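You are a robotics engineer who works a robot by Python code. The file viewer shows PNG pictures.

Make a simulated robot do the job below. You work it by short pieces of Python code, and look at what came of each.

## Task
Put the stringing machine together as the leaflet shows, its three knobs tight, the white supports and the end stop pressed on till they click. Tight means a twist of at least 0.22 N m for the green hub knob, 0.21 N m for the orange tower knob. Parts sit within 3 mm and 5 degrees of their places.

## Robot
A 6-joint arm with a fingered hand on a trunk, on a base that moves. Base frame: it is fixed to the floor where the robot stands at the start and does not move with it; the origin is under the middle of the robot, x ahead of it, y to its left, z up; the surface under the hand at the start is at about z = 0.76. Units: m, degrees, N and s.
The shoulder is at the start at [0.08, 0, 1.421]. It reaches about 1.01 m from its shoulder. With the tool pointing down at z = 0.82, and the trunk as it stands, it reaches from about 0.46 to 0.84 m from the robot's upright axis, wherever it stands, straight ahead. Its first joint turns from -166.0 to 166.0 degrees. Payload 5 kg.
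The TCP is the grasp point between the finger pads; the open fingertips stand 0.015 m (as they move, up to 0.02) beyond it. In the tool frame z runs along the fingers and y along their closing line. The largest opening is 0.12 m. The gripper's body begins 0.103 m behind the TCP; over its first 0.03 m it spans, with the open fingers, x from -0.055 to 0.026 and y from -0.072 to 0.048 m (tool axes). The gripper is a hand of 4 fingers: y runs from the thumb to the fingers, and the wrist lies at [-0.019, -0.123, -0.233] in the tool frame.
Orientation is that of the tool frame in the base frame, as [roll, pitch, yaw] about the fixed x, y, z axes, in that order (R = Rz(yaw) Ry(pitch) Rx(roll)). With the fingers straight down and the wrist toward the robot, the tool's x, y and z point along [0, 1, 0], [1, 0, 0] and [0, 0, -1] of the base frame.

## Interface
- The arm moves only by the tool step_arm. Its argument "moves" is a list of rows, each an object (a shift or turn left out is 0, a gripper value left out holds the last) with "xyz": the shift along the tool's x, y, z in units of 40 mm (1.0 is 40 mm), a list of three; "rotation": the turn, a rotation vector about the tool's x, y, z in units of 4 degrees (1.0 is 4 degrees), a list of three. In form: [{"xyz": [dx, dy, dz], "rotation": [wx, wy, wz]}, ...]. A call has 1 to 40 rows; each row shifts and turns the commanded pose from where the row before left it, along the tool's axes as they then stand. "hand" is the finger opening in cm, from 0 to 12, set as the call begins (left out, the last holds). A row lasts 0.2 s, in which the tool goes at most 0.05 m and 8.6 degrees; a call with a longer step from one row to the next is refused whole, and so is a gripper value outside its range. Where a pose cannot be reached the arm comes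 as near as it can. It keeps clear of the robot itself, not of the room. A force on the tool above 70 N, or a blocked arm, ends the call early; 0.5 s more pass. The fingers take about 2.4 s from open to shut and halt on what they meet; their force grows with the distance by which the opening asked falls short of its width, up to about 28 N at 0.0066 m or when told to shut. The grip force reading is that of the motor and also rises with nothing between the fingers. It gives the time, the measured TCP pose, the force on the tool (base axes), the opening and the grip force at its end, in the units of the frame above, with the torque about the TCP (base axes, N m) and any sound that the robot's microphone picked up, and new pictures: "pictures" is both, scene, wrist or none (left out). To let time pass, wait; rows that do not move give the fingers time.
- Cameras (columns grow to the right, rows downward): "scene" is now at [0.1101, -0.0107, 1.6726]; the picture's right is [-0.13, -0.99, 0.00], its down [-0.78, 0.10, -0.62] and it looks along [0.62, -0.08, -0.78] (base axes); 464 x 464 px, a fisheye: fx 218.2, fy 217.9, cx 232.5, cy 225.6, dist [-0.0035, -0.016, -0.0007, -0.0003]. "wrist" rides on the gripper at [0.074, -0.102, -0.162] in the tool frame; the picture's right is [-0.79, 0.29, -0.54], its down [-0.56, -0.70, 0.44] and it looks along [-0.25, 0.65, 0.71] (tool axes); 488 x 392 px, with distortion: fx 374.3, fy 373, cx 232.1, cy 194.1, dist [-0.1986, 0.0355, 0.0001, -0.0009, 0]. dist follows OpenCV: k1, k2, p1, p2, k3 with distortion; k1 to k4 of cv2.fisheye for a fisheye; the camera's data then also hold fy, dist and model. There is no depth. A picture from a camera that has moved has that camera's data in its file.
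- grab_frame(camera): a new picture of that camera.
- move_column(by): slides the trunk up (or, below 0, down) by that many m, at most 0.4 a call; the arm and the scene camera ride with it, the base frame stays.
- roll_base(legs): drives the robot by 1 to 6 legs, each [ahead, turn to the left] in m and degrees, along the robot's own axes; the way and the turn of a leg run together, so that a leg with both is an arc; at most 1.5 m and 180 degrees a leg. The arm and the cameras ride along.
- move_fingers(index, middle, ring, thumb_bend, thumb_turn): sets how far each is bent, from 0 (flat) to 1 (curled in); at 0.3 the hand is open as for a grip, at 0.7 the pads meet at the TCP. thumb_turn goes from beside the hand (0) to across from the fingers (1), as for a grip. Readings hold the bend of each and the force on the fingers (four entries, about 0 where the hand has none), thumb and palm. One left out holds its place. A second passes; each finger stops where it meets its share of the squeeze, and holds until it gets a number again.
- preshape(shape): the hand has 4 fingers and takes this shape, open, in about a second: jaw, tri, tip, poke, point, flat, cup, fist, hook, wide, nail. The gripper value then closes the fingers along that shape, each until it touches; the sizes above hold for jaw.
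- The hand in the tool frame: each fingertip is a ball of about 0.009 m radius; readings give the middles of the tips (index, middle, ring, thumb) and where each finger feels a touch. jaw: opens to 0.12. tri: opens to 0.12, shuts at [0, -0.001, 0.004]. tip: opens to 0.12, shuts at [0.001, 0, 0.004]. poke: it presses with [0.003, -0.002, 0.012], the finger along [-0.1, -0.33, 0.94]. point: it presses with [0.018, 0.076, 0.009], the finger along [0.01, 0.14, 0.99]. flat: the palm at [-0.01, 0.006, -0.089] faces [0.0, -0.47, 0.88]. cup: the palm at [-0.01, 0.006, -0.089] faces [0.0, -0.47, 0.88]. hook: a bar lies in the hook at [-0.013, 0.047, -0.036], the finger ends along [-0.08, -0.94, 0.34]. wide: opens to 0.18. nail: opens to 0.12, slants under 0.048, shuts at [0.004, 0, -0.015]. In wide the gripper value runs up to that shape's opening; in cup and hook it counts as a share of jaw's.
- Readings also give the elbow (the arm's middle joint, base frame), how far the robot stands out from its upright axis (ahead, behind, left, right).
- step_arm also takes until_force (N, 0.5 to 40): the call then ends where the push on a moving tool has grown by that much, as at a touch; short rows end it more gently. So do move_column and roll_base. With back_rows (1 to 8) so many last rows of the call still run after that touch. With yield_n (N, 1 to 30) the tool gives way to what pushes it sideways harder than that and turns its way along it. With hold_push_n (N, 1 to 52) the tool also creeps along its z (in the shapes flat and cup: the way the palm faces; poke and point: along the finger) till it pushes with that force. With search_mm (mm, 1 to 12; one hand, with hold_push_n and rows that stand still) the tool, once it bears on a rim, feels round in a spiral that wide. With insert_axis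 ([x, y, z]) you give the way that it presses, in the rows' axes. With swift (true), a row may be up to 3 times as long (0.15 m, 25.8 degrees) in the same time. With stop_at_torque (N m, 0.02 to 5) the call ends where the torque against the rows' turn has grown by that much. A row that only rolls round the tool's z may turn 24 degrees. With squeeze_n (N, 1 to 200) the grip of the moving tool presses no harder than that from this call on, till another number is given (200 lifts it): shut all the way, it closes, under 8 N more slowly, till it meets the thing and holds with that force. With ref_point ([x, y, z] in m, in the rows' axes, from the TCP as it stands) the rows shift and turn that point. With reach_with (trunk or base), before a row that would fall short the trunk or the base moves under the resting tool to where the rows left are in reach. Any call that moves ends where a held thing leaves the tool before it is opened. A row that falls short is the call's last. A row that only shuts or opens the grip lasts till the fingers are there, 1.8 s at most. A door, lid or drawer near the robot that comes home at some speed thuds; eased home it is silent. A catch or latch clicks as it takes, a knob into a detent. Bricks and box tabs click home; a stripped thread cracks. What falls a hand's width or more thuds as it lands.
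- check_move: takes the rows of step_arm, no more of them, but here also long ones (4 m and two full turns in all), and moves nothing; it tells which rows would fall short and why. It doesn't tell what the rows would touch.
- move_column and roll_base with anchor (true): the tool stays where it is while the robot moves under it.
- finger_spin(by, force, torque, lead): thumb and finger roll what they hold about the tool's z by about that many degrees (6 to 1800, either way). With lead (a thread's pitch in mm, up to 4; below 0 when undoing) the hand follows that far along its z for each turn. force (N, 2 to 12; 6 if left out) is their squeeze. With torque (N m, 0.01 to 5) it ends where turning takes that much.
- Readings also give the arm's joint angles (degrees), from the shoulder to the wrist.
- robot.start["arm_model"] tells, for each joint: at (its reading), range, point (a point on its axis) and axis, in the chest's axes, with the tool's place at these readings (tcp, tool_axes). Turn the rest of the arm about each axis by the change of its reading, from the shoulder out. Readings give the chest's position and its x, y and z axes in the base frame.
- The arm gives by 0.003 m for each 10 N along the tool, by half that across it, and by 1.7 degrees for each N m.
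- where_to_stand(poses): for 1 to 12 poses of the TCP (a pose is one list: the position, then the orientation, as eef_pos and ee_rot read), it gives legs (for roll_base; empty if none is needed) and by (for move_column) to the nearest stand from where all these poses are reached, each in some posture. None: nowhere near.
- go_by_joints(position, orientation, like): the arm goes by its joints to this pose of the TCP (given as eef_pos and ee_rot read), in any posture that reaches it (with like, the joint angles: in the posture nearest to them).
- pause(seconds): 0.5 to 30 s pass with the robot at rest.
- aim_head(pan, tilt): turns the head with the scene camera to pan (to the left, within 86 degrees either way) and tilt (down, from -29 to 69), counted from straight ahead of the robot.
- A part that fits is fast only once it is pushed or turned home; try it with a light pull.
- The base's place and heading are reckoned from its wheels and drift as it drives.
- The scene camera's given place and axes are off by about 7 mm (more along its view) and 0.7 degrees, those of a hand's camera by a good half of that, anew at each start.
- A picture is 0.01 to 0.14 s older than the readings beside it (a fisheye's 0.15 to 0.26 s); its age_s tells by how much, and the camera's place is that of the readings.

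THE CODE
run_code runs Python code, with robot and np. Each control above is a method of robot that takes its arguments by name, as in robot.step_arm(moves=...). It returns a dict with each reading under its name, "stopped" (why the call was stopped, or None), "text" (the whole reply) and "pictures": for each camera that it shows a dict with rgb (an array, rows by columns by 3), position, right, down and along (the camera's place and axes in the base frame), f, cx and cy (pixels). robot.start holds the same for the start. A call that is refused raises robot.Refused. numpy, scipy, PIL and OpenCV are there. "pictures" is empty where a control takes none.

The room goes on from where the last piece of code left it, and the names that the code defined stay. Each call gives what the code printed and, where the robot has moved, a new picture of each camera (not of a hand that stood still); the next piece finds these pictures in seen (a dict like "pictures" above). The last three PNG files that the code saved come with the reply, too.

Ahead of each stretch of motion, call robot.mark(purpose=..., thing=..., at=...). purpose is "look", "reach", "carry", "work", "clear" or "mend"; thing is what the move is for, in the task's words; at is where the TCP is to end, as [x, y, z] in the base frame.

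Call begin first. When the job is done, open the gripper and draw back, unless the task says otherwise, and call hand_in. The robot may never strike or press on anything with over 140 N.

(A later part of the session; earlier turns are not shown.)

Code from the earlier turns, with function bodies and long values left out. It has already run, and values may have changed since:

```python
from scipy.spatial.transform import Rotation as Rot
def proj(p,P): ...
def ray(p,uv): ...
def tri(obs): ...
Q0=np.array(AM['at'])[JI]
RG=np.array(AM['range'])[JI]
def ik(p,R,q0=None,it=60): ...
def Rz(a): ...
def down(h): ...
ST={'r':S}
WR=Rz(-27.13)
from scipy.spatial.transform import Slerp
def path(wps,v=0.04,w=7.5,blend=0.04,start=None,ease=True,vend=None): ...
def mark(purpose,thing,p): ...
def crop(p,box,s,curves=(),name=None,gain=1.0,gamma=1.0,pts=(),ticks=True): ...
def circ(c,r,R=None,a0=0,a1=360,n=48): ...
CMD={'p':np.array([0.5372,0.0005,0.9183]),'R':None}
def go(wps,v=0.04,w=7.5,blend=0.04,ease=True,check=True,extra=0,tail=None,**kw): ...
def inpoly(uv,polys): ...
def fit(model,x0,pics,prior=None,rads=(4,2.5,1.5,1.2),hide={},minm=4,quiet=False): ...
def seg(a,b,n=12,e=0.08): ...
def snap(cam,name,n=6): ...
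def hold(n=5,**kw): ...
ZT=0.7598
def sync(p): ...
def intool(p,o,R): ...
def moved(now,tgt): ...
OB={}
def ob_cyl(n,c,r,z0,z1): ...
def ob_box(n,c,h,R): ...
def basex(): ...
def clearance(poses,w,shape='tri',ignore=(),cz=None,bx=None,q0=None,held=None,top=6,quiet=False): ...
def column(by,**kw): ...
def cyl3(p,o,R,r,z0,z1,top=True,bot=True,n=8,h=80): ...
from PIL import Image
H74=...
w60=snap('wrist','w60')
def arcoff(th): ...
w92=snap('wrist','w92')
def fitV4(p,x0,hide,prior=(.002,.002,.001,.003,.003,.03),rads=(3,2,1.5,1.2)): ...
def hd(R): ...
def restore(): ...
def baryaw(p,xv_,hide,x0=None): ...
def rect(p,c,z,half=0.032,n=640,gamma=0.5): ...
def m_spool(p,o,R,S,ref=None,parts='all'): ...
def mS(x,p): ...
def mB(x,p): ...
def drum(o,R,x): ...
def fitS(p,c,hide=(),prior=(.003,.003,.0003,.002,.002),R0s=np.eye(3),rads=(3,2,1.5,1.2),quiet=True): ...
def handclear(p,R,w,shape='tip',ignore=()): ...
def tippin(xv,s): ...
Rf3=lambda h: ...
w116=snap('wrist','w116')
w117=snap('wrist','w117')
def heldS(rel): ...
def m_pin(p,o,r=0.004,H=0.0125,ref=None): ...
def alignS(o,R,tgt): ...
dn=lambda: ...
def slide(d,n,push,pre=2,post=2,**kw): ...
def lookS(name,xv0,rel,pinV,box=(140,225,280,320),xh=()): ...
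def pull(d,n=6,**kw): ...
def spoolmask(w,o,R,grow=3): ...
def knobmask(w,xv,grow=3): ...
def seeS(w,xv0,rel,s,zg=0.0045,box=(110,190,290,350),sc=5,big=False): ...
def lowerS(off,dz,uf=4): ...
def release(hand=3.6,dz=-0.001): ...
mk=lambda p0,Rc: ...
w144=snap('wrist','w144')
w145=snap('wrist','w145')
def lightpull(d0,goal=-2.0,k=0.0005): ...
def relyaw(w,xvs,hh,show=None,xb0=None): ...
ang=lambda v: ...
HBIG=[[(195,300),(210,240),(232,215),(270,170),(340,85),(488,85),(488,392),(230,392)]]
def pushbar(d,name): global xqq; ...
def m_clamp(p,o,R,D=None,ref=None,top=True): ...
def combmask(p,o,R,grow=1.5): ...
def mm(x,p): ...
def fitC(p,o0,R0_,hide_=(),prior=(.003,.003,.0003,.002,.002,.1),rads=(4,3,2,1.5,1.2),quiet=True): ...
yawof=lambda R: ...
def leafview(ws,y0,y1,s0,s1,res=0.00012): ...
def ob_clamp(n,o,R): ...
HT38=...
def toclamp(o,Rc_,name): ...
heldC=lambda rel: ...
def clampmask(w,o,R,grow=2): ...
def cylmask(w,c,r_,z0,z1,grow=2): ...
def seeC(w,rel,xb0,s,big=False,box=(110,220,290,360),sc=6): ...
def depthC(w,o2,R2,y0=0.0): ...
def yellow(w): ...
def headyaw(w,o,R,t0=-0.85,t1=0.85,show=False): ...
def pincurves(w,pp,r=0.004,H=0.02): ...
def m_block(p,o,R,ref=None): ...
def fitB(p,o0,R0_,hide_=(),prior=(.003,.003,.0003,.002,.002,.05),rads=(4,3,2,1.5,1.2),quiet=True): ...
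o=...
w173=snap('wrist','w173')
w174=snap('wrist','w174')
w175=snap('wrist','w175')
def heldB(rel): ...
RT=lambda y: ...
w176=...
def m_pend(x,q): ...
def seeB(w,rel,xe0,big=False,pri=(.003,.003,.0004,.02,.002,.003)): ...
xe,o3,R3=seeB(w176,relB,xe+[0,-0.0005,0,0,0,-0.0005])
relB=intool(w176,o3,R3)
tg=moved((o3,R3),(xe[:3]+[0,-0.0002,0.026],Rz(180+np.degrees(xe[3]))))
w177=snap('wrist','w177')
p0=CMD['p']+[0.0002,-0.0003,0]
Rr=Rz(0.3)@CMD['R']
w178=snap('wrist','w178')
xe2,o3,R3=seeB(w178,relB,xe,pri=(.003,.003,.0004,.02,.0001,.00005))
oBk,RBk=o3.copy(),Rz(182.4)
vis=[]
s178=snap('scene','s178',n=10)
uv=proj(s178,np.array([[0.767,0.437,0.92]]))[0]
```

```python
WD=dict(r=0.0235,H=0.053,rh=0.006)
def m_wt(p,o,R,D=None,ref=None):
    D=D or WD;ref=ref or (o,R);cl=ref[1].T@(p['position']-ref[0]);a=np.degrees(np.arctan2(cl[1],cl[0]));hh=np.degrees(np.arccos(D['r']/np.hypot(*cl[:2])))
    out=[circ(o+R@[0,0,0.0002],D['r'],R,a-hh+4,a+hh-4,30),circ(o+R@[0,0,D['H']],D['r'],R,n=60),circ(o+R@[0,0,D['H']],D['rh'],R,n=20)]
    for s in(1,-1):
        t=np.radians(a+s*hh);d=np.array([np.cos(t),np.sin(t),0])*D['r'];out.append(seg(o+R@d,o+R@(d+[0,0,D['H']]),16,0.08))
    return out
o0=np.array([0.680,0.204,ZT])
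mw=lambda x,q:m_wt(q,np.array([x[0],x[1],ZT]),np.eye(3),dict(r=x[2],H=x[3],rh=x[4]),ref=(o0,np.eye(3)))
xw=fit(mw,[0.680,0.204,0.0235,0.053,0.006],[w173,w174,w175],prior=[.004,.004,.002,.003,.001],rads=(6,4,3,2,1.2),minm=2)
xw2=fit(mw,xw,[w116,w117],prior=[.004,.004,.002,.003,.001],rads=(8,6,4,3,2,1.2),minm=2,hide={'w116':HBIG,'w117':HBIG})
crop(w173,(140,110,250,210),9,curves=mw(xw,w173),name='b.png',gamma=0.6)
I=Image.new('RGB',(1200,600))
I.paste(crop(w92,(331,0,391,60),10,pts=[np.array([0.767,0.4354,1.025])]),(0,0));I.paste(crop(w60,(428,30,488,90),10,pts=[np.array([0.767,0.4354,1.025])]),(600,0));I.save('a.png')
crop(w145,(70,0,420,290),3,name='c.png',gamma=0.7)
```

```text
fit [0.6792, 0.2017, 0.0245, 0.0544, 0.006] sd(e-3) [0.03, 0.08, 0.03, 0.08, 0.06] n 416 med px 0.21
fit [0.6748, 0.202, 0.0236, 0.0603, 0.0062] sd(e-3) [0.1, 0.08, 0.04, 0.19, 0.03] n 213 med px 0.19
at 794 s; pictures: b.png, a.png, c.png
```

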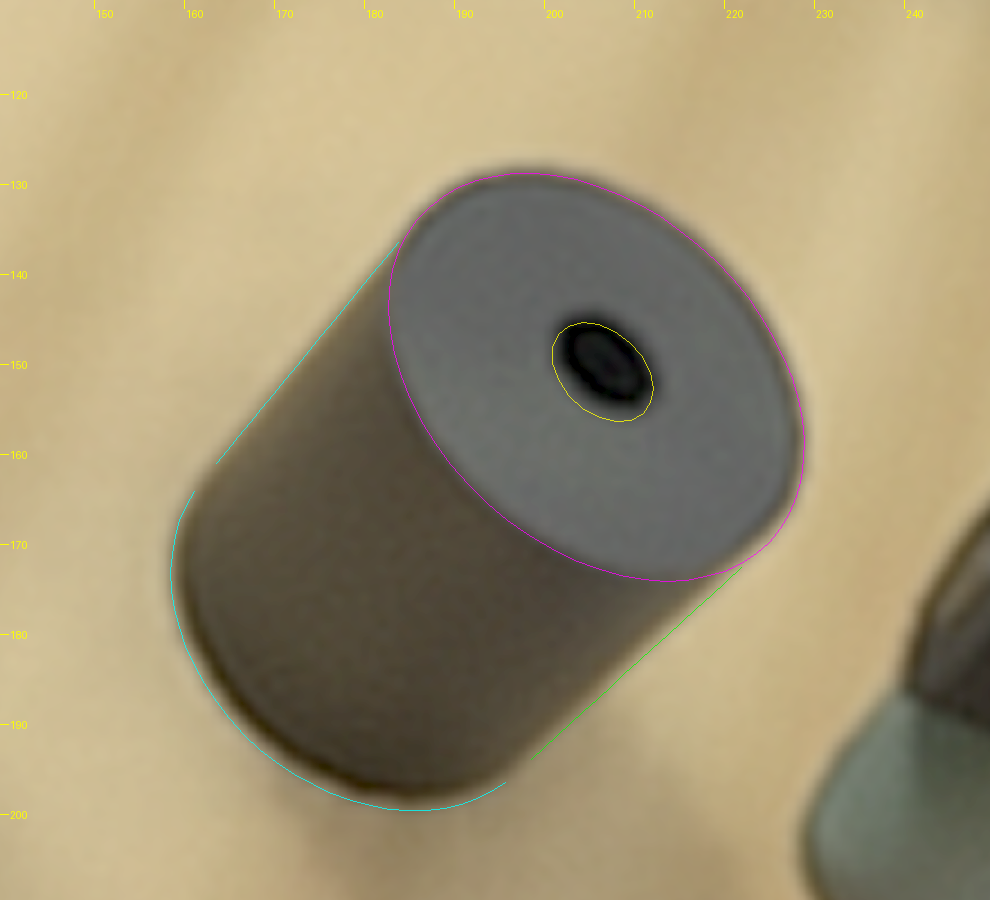

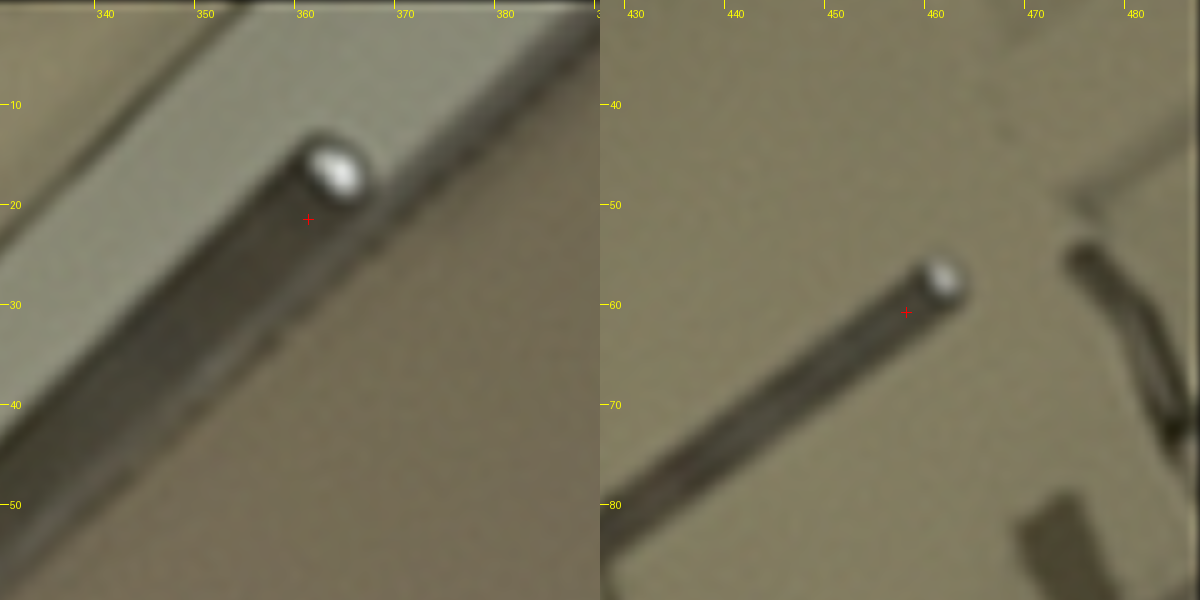

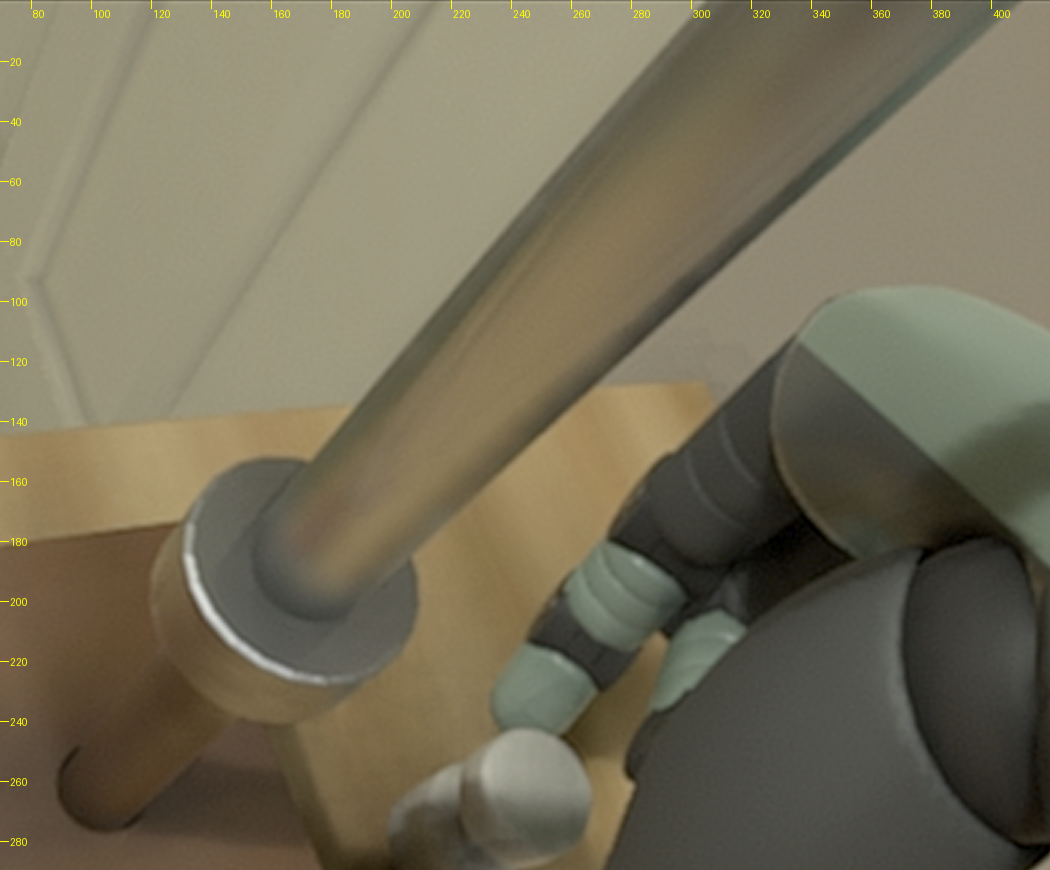

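```python
RD=dict(r=0.0052,rc=0.0115,c0=0.060,c1=0.070,L1=0.237)  # heights over the holder's top
def m_rod(p,o,R,D=None,z0=0.0,z1=None):
    D=D or RD;z1=D['L1'] if z1 is None else z1
    return cyl3(p,o,R,D['r'],z0,D['c0']-0.012,top=False,bot=False,n=14)+cyl3(p,o,R,D['r'],D['c1'],z1,top=False,bot=True,n=40)+cyl3(p,o,R,D['rc'],D['c0'],D['c1'],n=4,h=70)
def mr(x,q): return m_rod(q,np.array([x[0],x[1],0.795]),Rot.from_rotvec([x[2],x[3],0]).as_matrix(),dict(RD,r=x[4],rc=x[5],c0=x[6],c1=x[7]),z1=0.16 if q['name'] in('w144','w145') else None)
xr=fit(mr,[0.7668,0.4373,0,0,0.0052,0.0115,0.060,0.070],[w144,w145,w173,w174],prior=[.003,.003,.02,.02,.001,.002,.004,.004],rads=(6,4,3,2,1.2),minm=1.5,hide={n:HBIG for n in('w144','w145','w173','w174')})
RD.update(r=xr[4],rc=xr[5],c0=xr[6],c1=xr[7])
crop(w145,(70,0,420,290),3,curves=mr(xr,w145),name='c.png',gamma=0.7)
print(tri([(w92,(364.2,16.5)),(w60,(462,57))]),tri([(w92,(364.2,16.5)),(s178,(115.8,225.3))]))
for w,uv in ((w92,(364.2,16.5)),(w60,(462,57))):
    v=ray(w,uv);t=np.dot(np.array([0.767,0.4354])-w['position'][:2],v[:2])/np.dot(v[:2],v[:2]);print(w['position']+t*v)
WD.update(r=0.024,H=0.0555,rh=0.0059);oW=np.array([0.6785,0.2025,ZT]);ob_cyl('weight',oW[:2],0.024,ZT,ZT+0.056)
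def lean(h,th): return down(h)@Rot.from_euler('y',th,degrees=True).as_matrix()
print(lean(0,35).T@[0,0,1.])
```

```text
fit [0.766, 0.4369, 0.0002, -0.0008, 0.0058, 0.0118, 0.061, 0.0706] sd(e-3) [0.07, 0.07, 0.66, 0.68, 0.01, 0.03, 0.1, 0.07] n 542 med px 0.18
(array([0.76552369, 0.43677597, 1.03344567]), [[1.1, -0.8], [-0.8, 0.3]]) (array([0.76566172, 0.43685164, 1.03175687]), [[0.1, 0.1], [-0.0, 0.0]])
[0.76589064 0.43722187 1.03169626]
[0.76558393 0.43605962 1.03508684]
[ 5.73576436e-01  1.22464680e-16 -8.19152044e-01]
at 794 s; pictures: c.png
```

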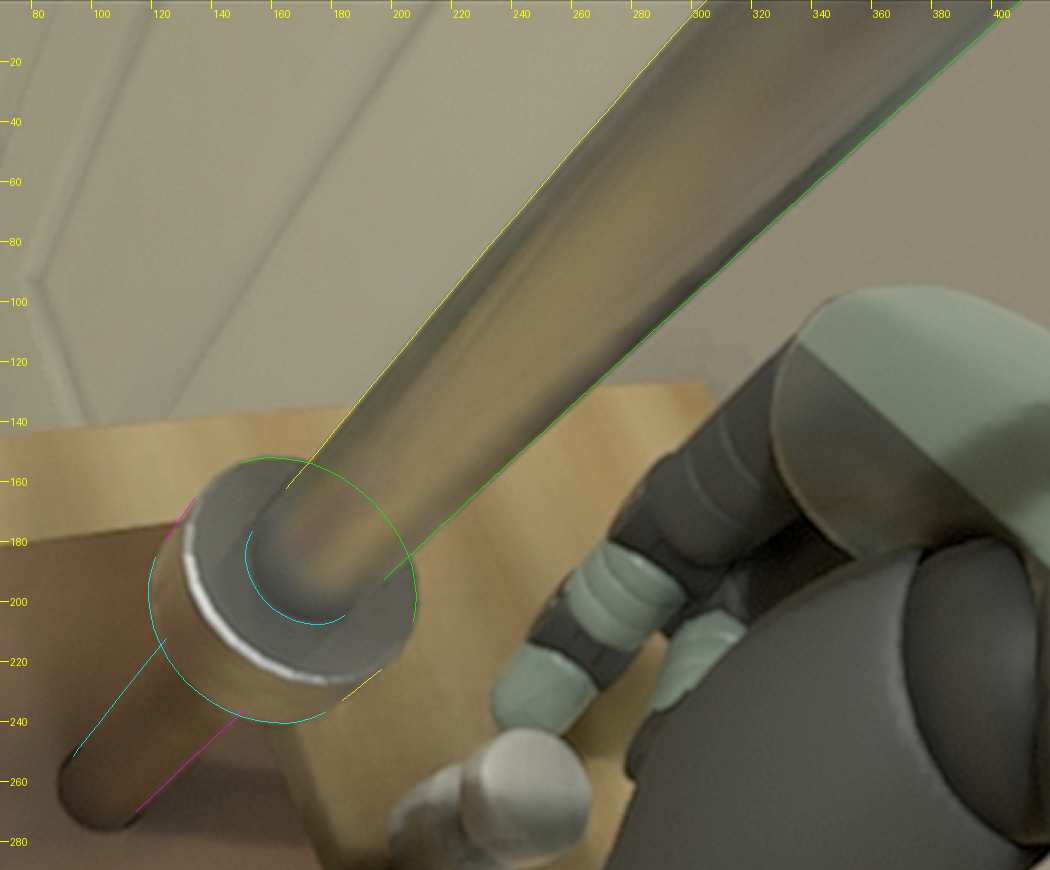

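```python
def solve(p,R,bx,cz,q0=None,n=10):
    o=np.array([bx,0,cz]);pl=np.array(p)-o;az=np.degrees(np.arctan2(pl[1],pl[0]-0.08))
    if q0 is None:
        q=Q0.copy();q[0]=-az;sl=Slerp([0,1],Rot.from_matrix(np.array([down(az),R])))
        for k in np.linspace(0,1,n):q,e=ik(pl,sl(k).as_matrix(),q,25)
    else:q=q0
    q,e=ik(pl,R,q,60);m=np.minimum(q-RG[:,0],RG[:,1]-q)
    return q,e,m
fm=lambda e,m:('m%2.0f(j%d)'%(m.min(),m.argmin()) if e<3e-4 else '  --   ')
pw=oW+[0,0,0.034];bx=basex()
for th in (30,45):
    for h in (-120,-90,-60,-30,0,30,60,90,120,150,180):
        R=lean(h,th);c=handclear(pw,R,0.068,'tri',ignore=['weight','rod','collar'])[0]
        s=[fm(*solve(pw,R,bx,cz_)[1:]) for cz_ in (1.3,1.4,1.5)]
        s2=[fm(*solve([0.513,-0.324,z],R,bx,cz_)[1:]) for cz_,z in ((1.45,1.17),(1.45,0.99),(1.55,1.17),(1.55,0.99))]
        print(th,h,'%4d %s-%s'%(c[0]*1e3,c[1],c[2]),'pick',s,'place',s2)
```

```text
30 -120    6 VLw1-palm pick ['  --   ', 'm 2(j5)', '  --   '] place ['  --   ', 'm22(j4)', 'm11(j4)', 'm35(j4)']
30 -90   -9 VLw1-wrist pick ['m11(j4)', 'm22(j4)', 'm17(j5)'] place ['m 4(j4)', 'm21(j2)', 'm12(j2)', 'm35(j2)']
30 -60  -36 VLw1-wrist pick ['m31(j4)', 'm43(j4)', 'm49(j5)'] place ['m 5(j4)', 'm26(j2)', 'm17(j2)', 'm39(j2)']
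30 -30  -23 VLw1-palm pick ['m39(j2)', 'm54(j2)', 'm71(j1)'] place ['m 0(j4)', 'm21(j4)', 'm12(j4)', 'm34(j4)']
30 0   -3 supLf-camera pick ['m43(j2)', 'm59(j2)', 'm66(j2)'] place ['  --   ', 'm 6(j4)', '  --   ', 'm17(j4)']
30 30   12 supLf-camera pick ['m33(j4)', 'm46(j4)', 'm45(j2)'] place ['  --   ', '  --   ', '  --   ', 'm 6(j4)']
30 60   14 table-finger pick ['m19(j4)', 'm32(j4)', '  --   '] place ['  --   ', '  --   ', '  --   ', '  --   ']
30 90   14 table-finger pick ['m14(j4)', '  --   ', '  --   '] place ['  --   ', '  --   ', '  --   ', '  --   ']
30 120   -7 leaflet-wrist pick ['  --   ', '  --   ', '  --   '] place ['  --   ', '  --   ', '  --   ', '  --   ']
30 150   14 table-finger pick ['  --   ', '  --   ', '  --   '] place ['  --   ', '  --   ', '  --   ', '  --   ']
30 180   14 table-finger pick ['  --   ', '  --   ', '  --   '] place ['  --   ', '  --   ', '  --   ', '  --   ']
45 -120   13 table-finger pick ['m 2(j4)', '  --   ', '  --   '] place ['m 7(j2)', 'm25(j2)', 'm16(j2)', 'm41(j2)']
45 -90   -7 VLc-wrist pick ['m20(j4)', 'm18(j5)', '  --   '] place ['m 3(j2)', 'm22(j2)', 'm12(j2)', 'm37(j2)']
45 -60  -41 VLc-wrist pick ['m44(j2)', 'm46(j5)', 'm26(j5)'] place ['m13(j2)', 'm31(j2)', 'm21(j2)', 'm45(j2)']
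45 -30  -15 clampLh-wrist pick ['m39(j2)', 'm56(j2)', 'm67(j2)'] place ['m 6(j4)', 'm21(j4)', 'm14(j4)', 'm31(j4)']
45 0    7 supLf-camera pick ['m48(j2)', 'm65(j2)', 'm55(j2)'] place ['  --   ', 'm 4(j4)', '  --   ', 'm14(j4)']
45 30   13 table-finger pick ['m33(j4)', 'm43(j4)', '  --   '] place ['  --   ', '  --   ', '  --   ', '  --   ']
45 60    5 leaflet-palm pick ['m18(j4)', '  --   ', '  --   '] place ['  --   ', '  --   ', '  --   ', '  --   ']
45 90  -27 leaflet-wrist pick ['  --   ', '  --   ', '  --   '] place ['  --   ', '  --   ', '  --   ', '  --   ']
45 120  -31 leaflet-wrist pick ['  --   ', '  --   ', '  --   '] place ['  --   ', '  --   ', '  --   ', '  --   ']
45 150   13 table-finger pick ['  --   ', '  --   ', '  --   '] place ['  --   ', '  --   ', '  --   ', '  --   ']
45 180   13 table-finger pick ['  --   ', '  --   ', '  --   '] place ['  --   ', '  --   ', '  --   ', 'm 0(j4)']
at 794 s; pictures: none, as the robot has not moved
```

```python
oR=np.array([0.766,0.437,0.795]);ob_cyl('rod',oR[:2],0.0058,0.79,1.033);ob_cyl('collar',oR[:2],0.012,0.855,0.866)
DZ=1.525-ST['r']['chest position'][2]
p1=CMD['p']+[0,0,DZ];Rg=down(30)
mk=lambda p1,Rc:[(p1+[0.02,0.0,0.06],Rc),(np.array([0.62,-0.12,1.07]),down(-40)),(np.array([0.72,0.25,1.08]),down(15)),(np.array([0.763,0.425,1.075]),Rg),(np.array([0.765,0.4365,1.06]),Rg)]
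ps=path(mk(p1,CMD['R']),0.045,7.5,0.035,start=(p1,CMD['R']));print(len(ps))
_,e,b=clearance(ps,0.05,'tri',cz=1.525)
assert e<5e-4 and min(v[0] for v in b.values())>0.012
mark('clear','red block',p1)
r=release(hand=7.0,dz=-0.001)
assert r['width']>0.06
r=column(DZ)
w179=snap('wrist','w179')
mark('reach','rod',[0.766,0.437,1.002])
r=go(mk(CMD['p'].copy(),CMD['R'].copy()),0.045,7.5,0.035,extra=1,hand=3.2)
w180=snap('wrist','w180');sync(w180)
crop(w180,(60,200,280,392),5,curves=m_rod(w180,oR,np.eye(3))+[circ(oR+[0,0,0.237],0.0058,np.eye(3))],name='a.png',gamma=0.7)
o,R=fitB(w179,oBk,RBk,[H74]);print(o,yawof(R),R[:,2])
crop(w179,(90,180,310,380),5,curves=m_block(w179,o,R),name='b.png')
```

```text
23
ik err 0.0000 elbow x 0.14 q [-34.0, 42.0, 63.0, -3.0, -67.0, 4.0] min margin 20 step 9 | rod-thumb 27mm@22, block-finger 58mm@0, drum-finger 69mm@0, VRc-thumb 84mm@0, supRf-thumb 85mm@6, knobR-thumb 88mm@4
t=795.4 p [0.5123, -0.3243, 0.8738] h -87.3 tilt [0.2, -0.1] F [0.5, -0.4, -0.1] M [-0.04, 0.03, 0.01] w 0.0594 ff [0.0, 0.0, 0.0, 0.0, 0.0, 0.0] cz 1.4576  {'mean force': [-0.41, -0.22, 0.52], "joints allow a turn about the tool's z of": [60.0, -160.0]}
Traceback (most recent call last):
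  File "code295", line 11, in <module>
    assert r['width']>0.06
           ^^^^^^^^^^^^^^^
AssertionError
at 795 s; pictures: scene, wrist
```

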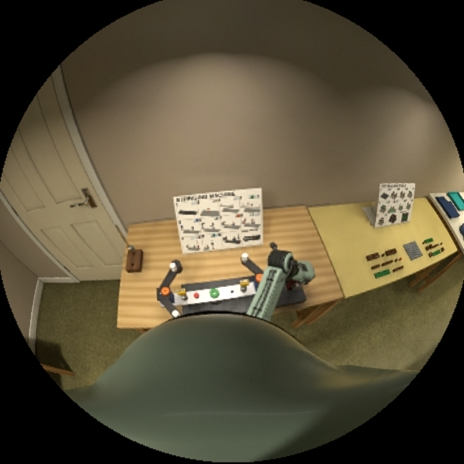

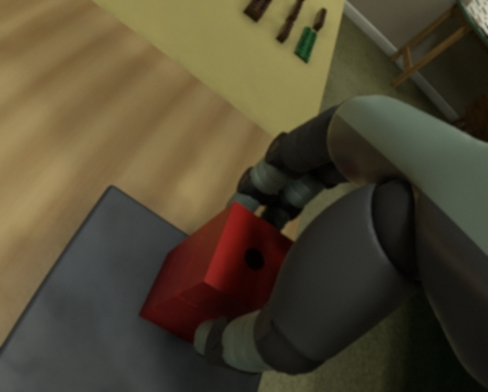

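```python
r=column(DZ)
w179=snap('wrist','w179')
mark('reach','rod',[0.766,0.437,1.002])
r=go(mk(CMD['p'].copy(),CMD['R'].copy()),0.045,7.5,0.035,extra=1,hand=3.2)
w180=snap('wrist','w180');sync(w180)
crop(w180,(60,200,280,392),5,curves=m_rod(w180,oR,np.eye(3))+[circ(oR+[0,0,0.237],0.0058,np.eye(3))],name='a.png',gamma=0.7)
o,R=fitB(w179,oBk,RBk,[H74]);print(o,yawof(R),R[:,2])
crop(w179,(90,180,310,380),5,curves=m_block(w179,o,R),name='b.png')
```

```text
t=796.9 p [0.513, -0.3244, 0.9393] h -87.3 tilt [0.2, 0.0] F [-0.4, -0.2, 0.5] M [0.02, -0.01, 0.0] w 0.0697 ff [0.0, 0.0, 0.1, 0.1, 0.0, 0.1] cz 1.5253  
   read-cmd mm [0.7, -0.1, -1.9]
t=802.2 p [0.7669, 0.4383, 1.0599] h 29.9 tilt [-0.1, 0.2] F [0.9, -0.2, -0.3] M [0.01, 0.02, 0.0] w 0.032 ff [0.0, 0.1, 0.0, 0.1, 0.0, 0.0] cz 1.5253  {"joints allow a turn about the tool's z of": [60.0, -50.0]}
   read-cmd mm [1.9, 1.8, -0.1] deg [-0.1, 0.17, -0.13]
[ 0.51328764 -0.3236075   0.79819246] -177.0118201719346 [8.22962796e-04 3.92551556e-03 9.99991956e-01]
at 802 s; pictures: scene, wrist, a.png, b.png
```

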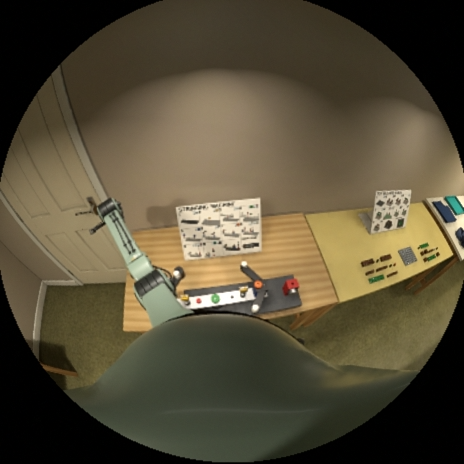

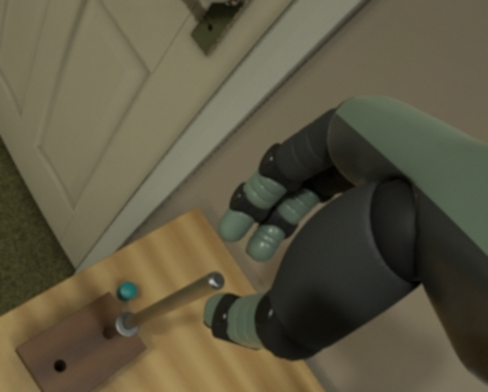

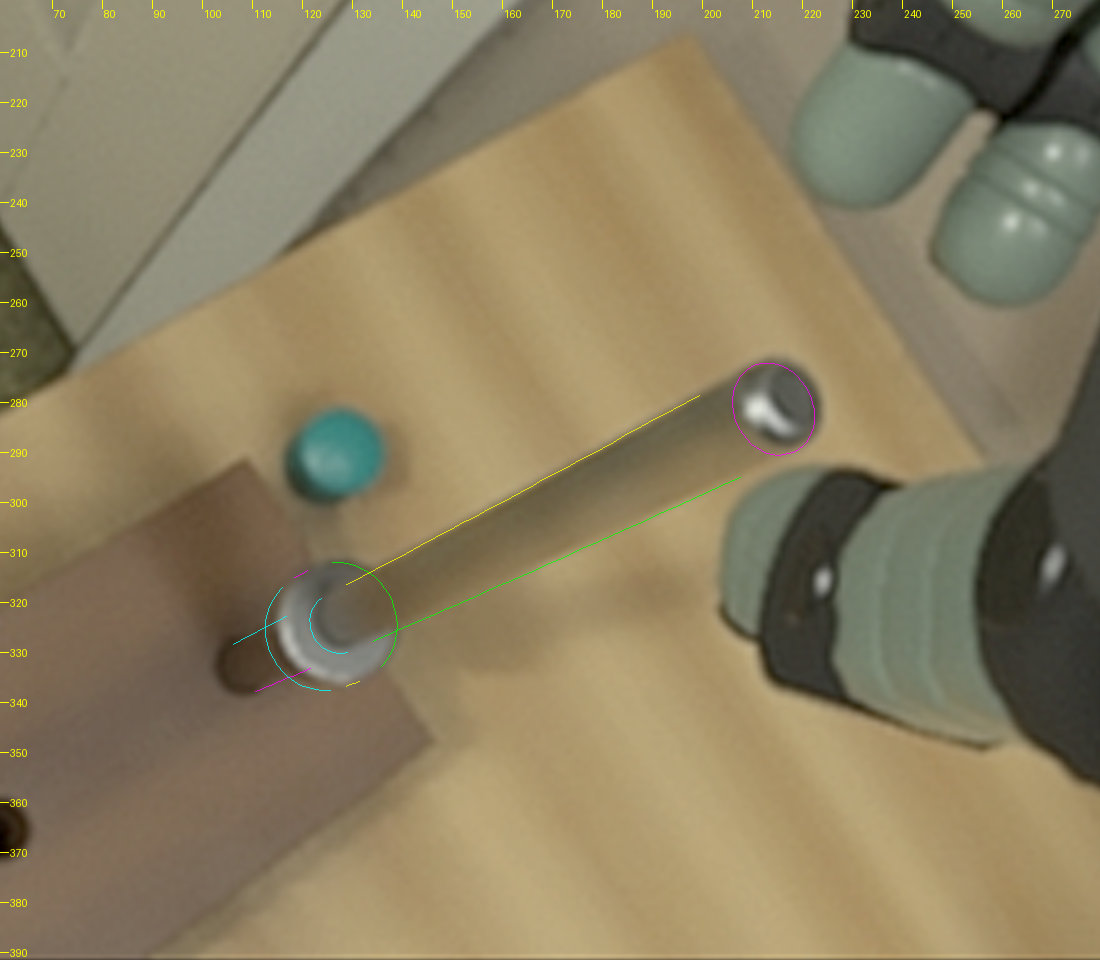

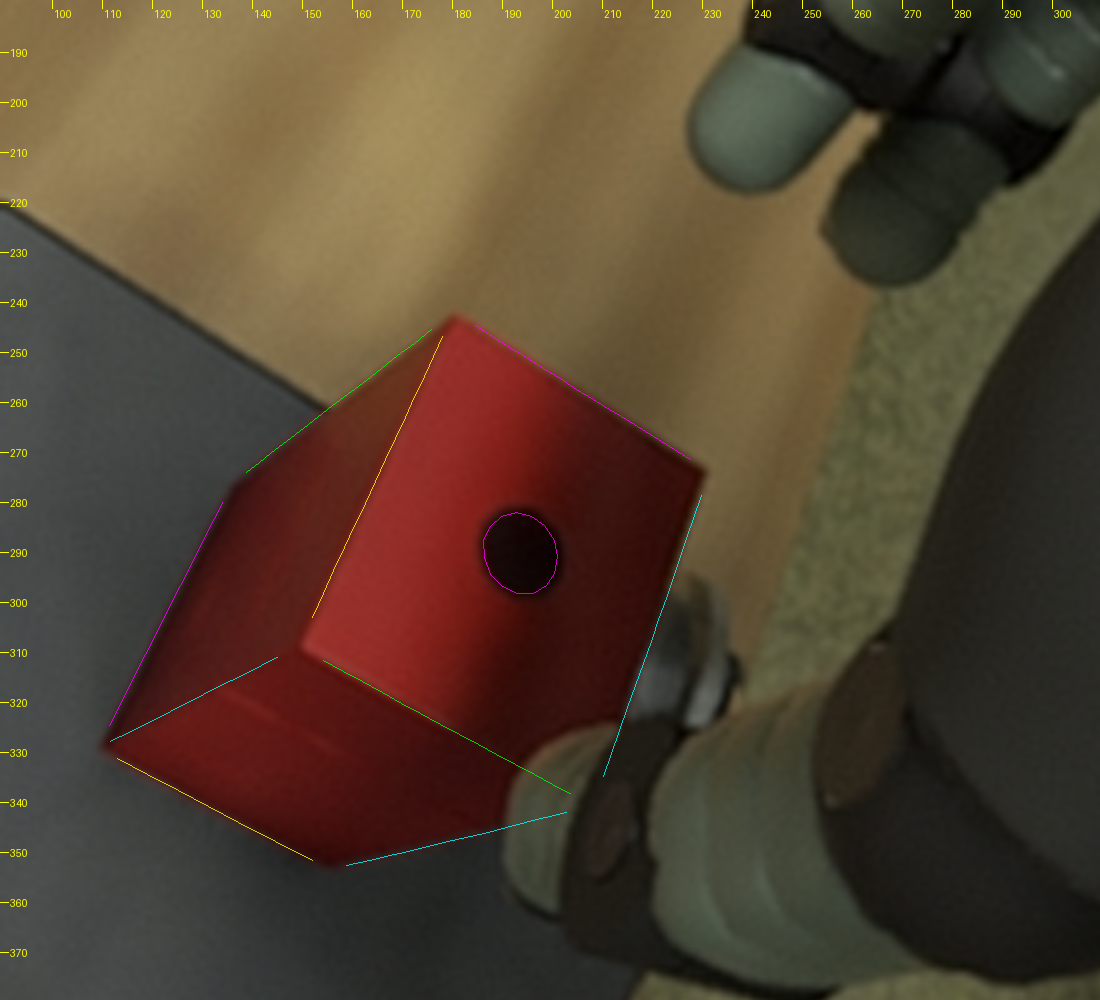

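```python
oBk=np.array([0.5133,-0.3236,0.799]);RBk=Rz(182.8)
def m_rod2(p,o,R,top=True,z0=0.0): return m_rod(p,o,R,z0=z0)+([circ(o+R@[0,0,RD['L1']],RD['r'],R,n=20)] if top else [])
def fitR(p,o0,R0_,hide_,prior=(.002,.002,.0005,.004,.004),rads=(3,2,1.5,1.2),top=True,z0=0.0,piv=0.0):
    o0=np.array(o0,float);c0=o0+R0_@[0,0,piv]
    def ps(x):
        R=Rot.from_rotvec([x[3],x[4],0]).as_matrix()@R0_;return c0+x[:3]-R@[0,0,piv],R
    x=fit(lambda x,q:m_rod2(q,*ps(x),top,z0),np.zeros(5),[p],prior=prior,hide={p['name']:list(hide_)},rads=rads,minm=1.5,quiet=False)
    return ps(x)
oR2,RR2=fitR(w180,oR,np.eye(3),HT38);print(oR2,RR2[:,2],oR2+RR2[:,2]*0.205)
Rg=down(30);GR=np.array([-0.0003,0.0016,0.004])
pg=oR2+RR2[:,2]*(0.998-0.795)-Rg@GR;print(pg)
r=go([(pg+[0,0,0.04],Rg),(pg,Rg)],v=0.018,blend=0.008,extra=1)
w181=snap('wrist','w181');sync(w181)
oR3,RR3=fitR(w181,oR2,RR2,HT38);gt=intool(w181,oR3+RR3[:,2]*0.203,RR3)[0];print(oR3,RR3[:,2],(gt*1e3).round(1))
crop(w181,(80,200,310,360),5,curves=m_rod2(w181,oR3,RR3),name='a.png',gamma=0.7)
```

```text
fit [0.0007, 0.0007, -0.0006, 0.0028, 0.0047] sd(e-3) [0.17, 0.09, 0.44, 0.53, 1.21] n 172 med px 0.14
[0.76669699 0.43768671 0.79444983] [ 0.00471267 -0.0027542   0.9999851 ] [0.76766309 0.4371221  0.99944677]
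[0.76611802 0.43658741 1.0014468 ]
t=803.6 p [0.7692, 0.4365, 1.0004] h 29.9 tilt [0.2, -0.2] F [-0.4, 0.5, -0.1] M [0.01, -0.02, -0.02] w 0.032 ff [0.1, 0.1, 0.0, 0.0, 0.0, 0.1] cz 1.5253  {"joints allow a turn about the tool's z of": [50.0, -40.0]}
   read-cmd mm [3.1, -0.1, -1.0] deg [0.24, -0.21, -0.13]
fit [0.0001, 0.0001, -0.0004, -0.0018, 0.002] sd(e-3) [0.34, 0.1, 0.46, 0.64, 3.41] n 154 med px 0.14
[0.76676316 0.43775033 0.79409709] [ 6.75245358e-03 -9.84782346e-04  9.99976717e-01] [0.8 0.8 3.4]
at 804 s; pictures: scene, wrist, a.png
```

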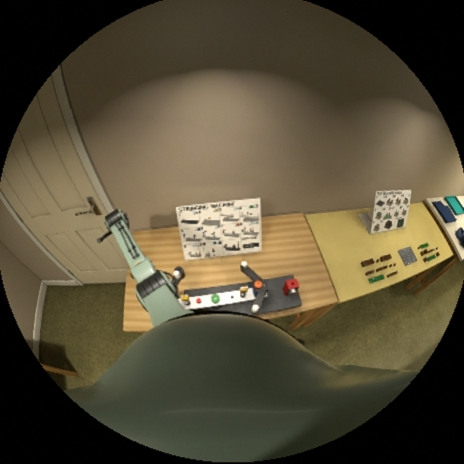

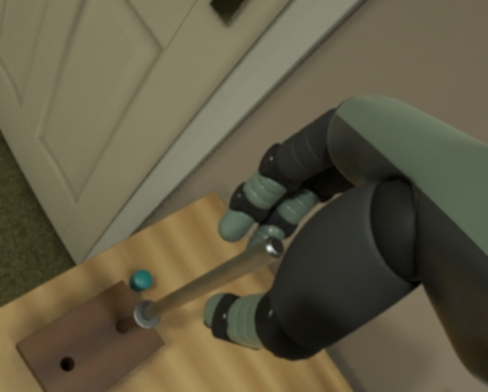

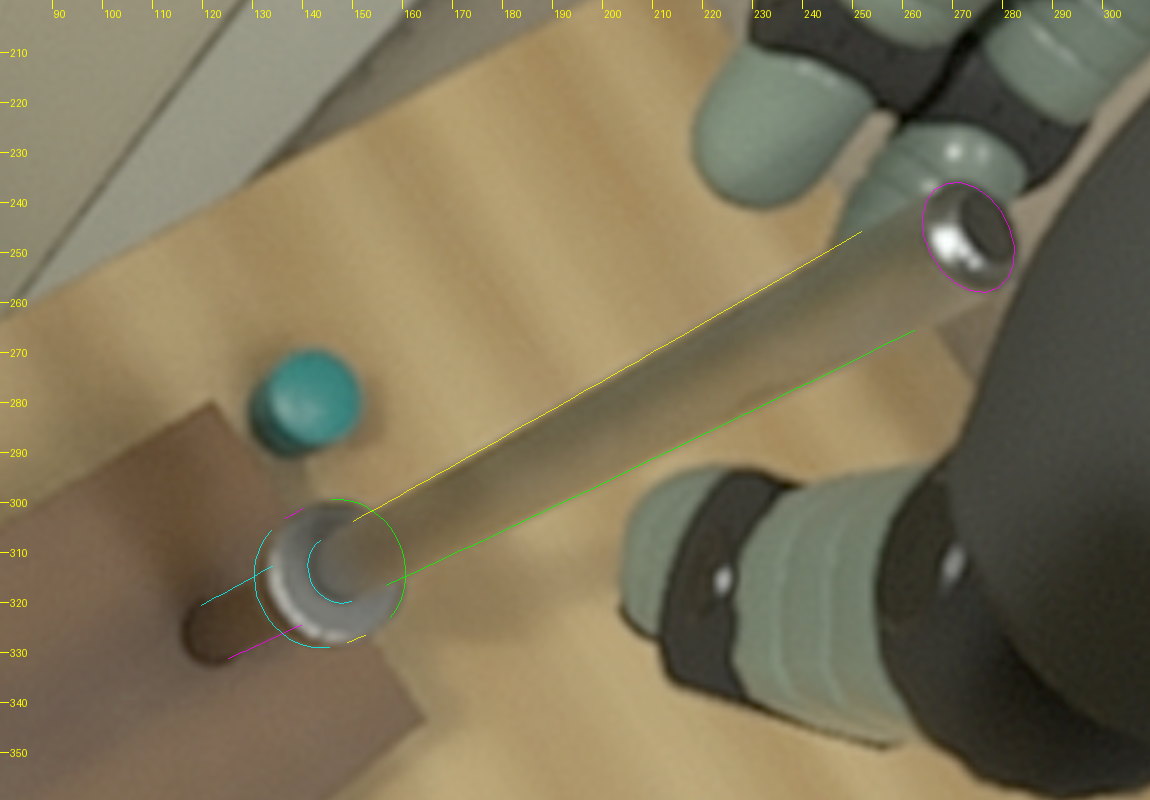

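```python
r=hold(6,hand=0,squeeze_n=16)
w182=snap('wrist','w182');sync(w182)
HR=[[(205,392),(205,295),(215,277),(240,272),(268,272),(285,262),(288,235),(262,228),(240,252),(218,262),(208,250),(212,222),(236,185),(270,135),(335,100),(360,92),(395,97),(488,145),(488,392)]]
oR3,RR3=fitR(w182,oR3,RR3,HR,prior=(.001,.001,.0005,.02,.02));relR=intool(w182,oR3,RR3);gt=intool(w182,oR3+RR3[:,2]*0.203,RR3)[0];print(oR3,RR3[:,2],(gt*1e3).round(1),r['fingertips'])
crop(w182,(80,200,310,360),5,curves=m_rod2(w182,oR3,RR3)+[np.array(HR[0],float)],name='a.png',gamma=0.7)
```

```text
t=806.9 p [0.7692, 0.436, 1.0002] h 29.9 tilt [0.3, -0.2] F [0.4, -0.3, -0.1] M [0.07, 0.0, 0.02] w 0.0001 ff [10.4, 6.1, 0.0, 0.0, 10.9, 0.1] cz 1.5264  {'mean force': [0.01, 0.05, 0.01], 'touch': [[0.0064, 0.0072, 0.0048], [-0.0054, 0.0036, 0.0004], None, [-0.0008, -0.0001, 0.0021]], "joints allow a turn about the tool's z of": [50.0, -40.0]}
fit [0.0025, 0.0, -0.0, -0.0097, -0.0058] sd(e-3) [0.17, 0.09, 0.43, 0.61, 1.89] n 149 med px 0.18
[0.76929576 0.4377579  0.79405639] [9.81791089e-04 8.70882617e-03 9.99961595e-01] [2.1 3.1 3. ] [[0.0126, 0.0086, 0.0051], [-0.0108, 0.0023, 0.0015], [-0.0331, -0.0055, -0.0767], [-0.0017, -0.0076, 0.0018]]
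at 807 s; pictures: scene, wrist, a.png
```

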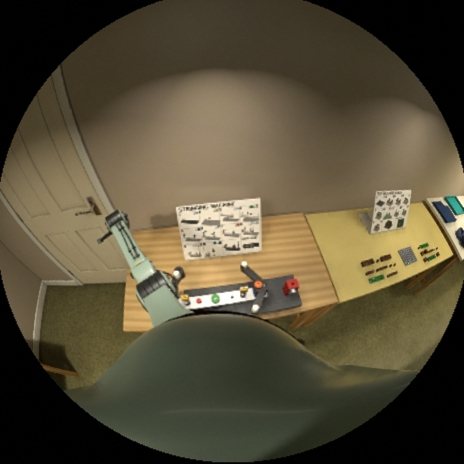

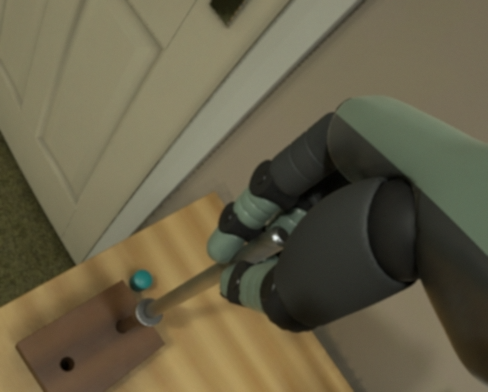

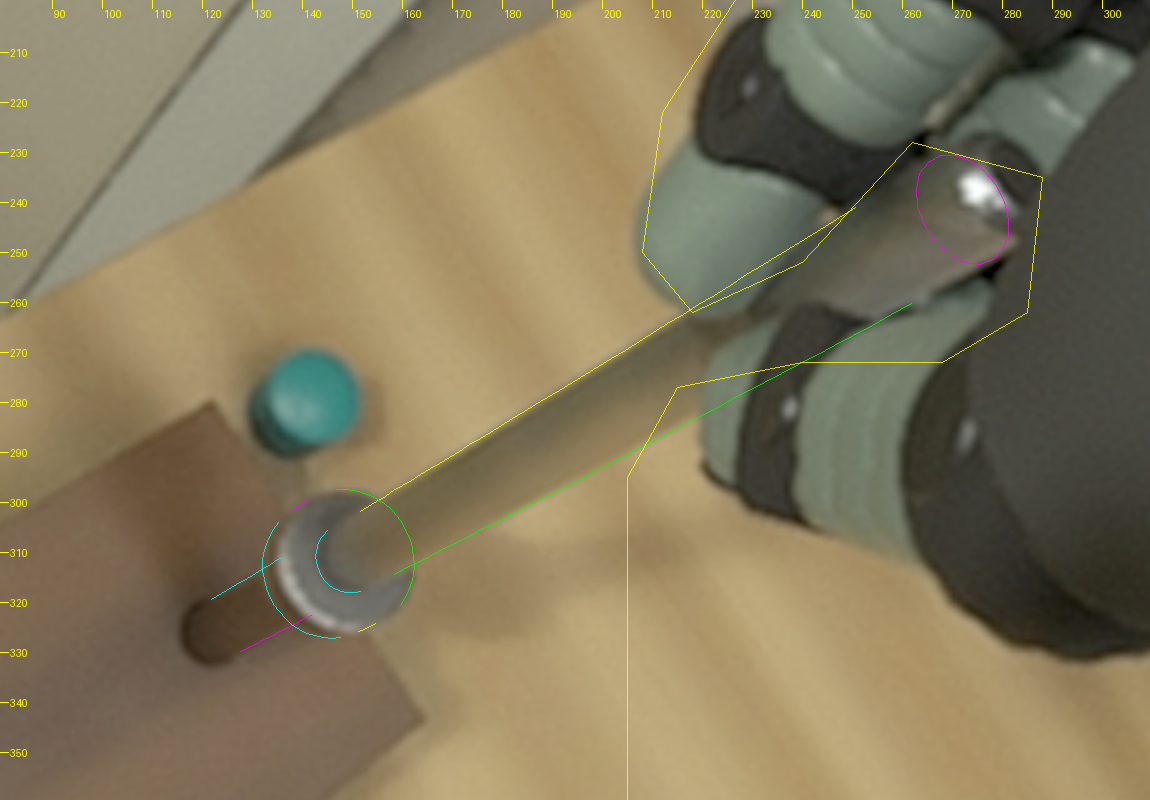

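```python
mark('carry','rod',[0.5133,-0.3236,1.095])
r=go([(CMD['p']+[0,0,0.016],CMD['R'])],v=0.002,ease=False,extra=3)
w183=snap('wrist','w183');sync(w183)
print(r['fingertips'],(WR.T@np.array(r['mean force'])).round(2))
crop(w183,(80,200,310,360),5,name='a.png',gamma=0.7)
crop(w182,(200,210,300,310),9,name='b.png',gamma=0.7)
crop(w183,(200,210,300,310),9,name='c.png',gamma=0.7)
```

```text
t=810.0 p [0.7654, 0.4365, 1.0156] h 29.9 tilt [0.3, -0.2] F [-0.5, 0.7, -3.7] M [0.05, 0.0, -0.02] w 0.0001 ff [12.4, 8.4, 0.0, 0.0, 10.8, 0.0] cz 1.5264  {'mean force': [0.23, 0.25, -2.46], 'touch': [[0.0063, 0.008, 0.0049], [-0.0067, 0.0053, 0.0006], None, [-0.0015, 0.0005, 0.0019]], "joints allow a turn about the tool's z of": [60.0, -50.0]}
   read-cmd mm [-2.5, 0.3, -0.4] deg [0.01, -0.08, 0.05]
[[0.0124, 0.0092, 0.0059], [-0.0108, 0.0023, 0.0015], [-0.0331, -0.0055, -0.0767], [-0.0017, -0.0076, 0.0018]] [ 0.09  0.33 -2.46]
at 810 s; pictures: scene, wrist, a.png, b.png, c.png
```

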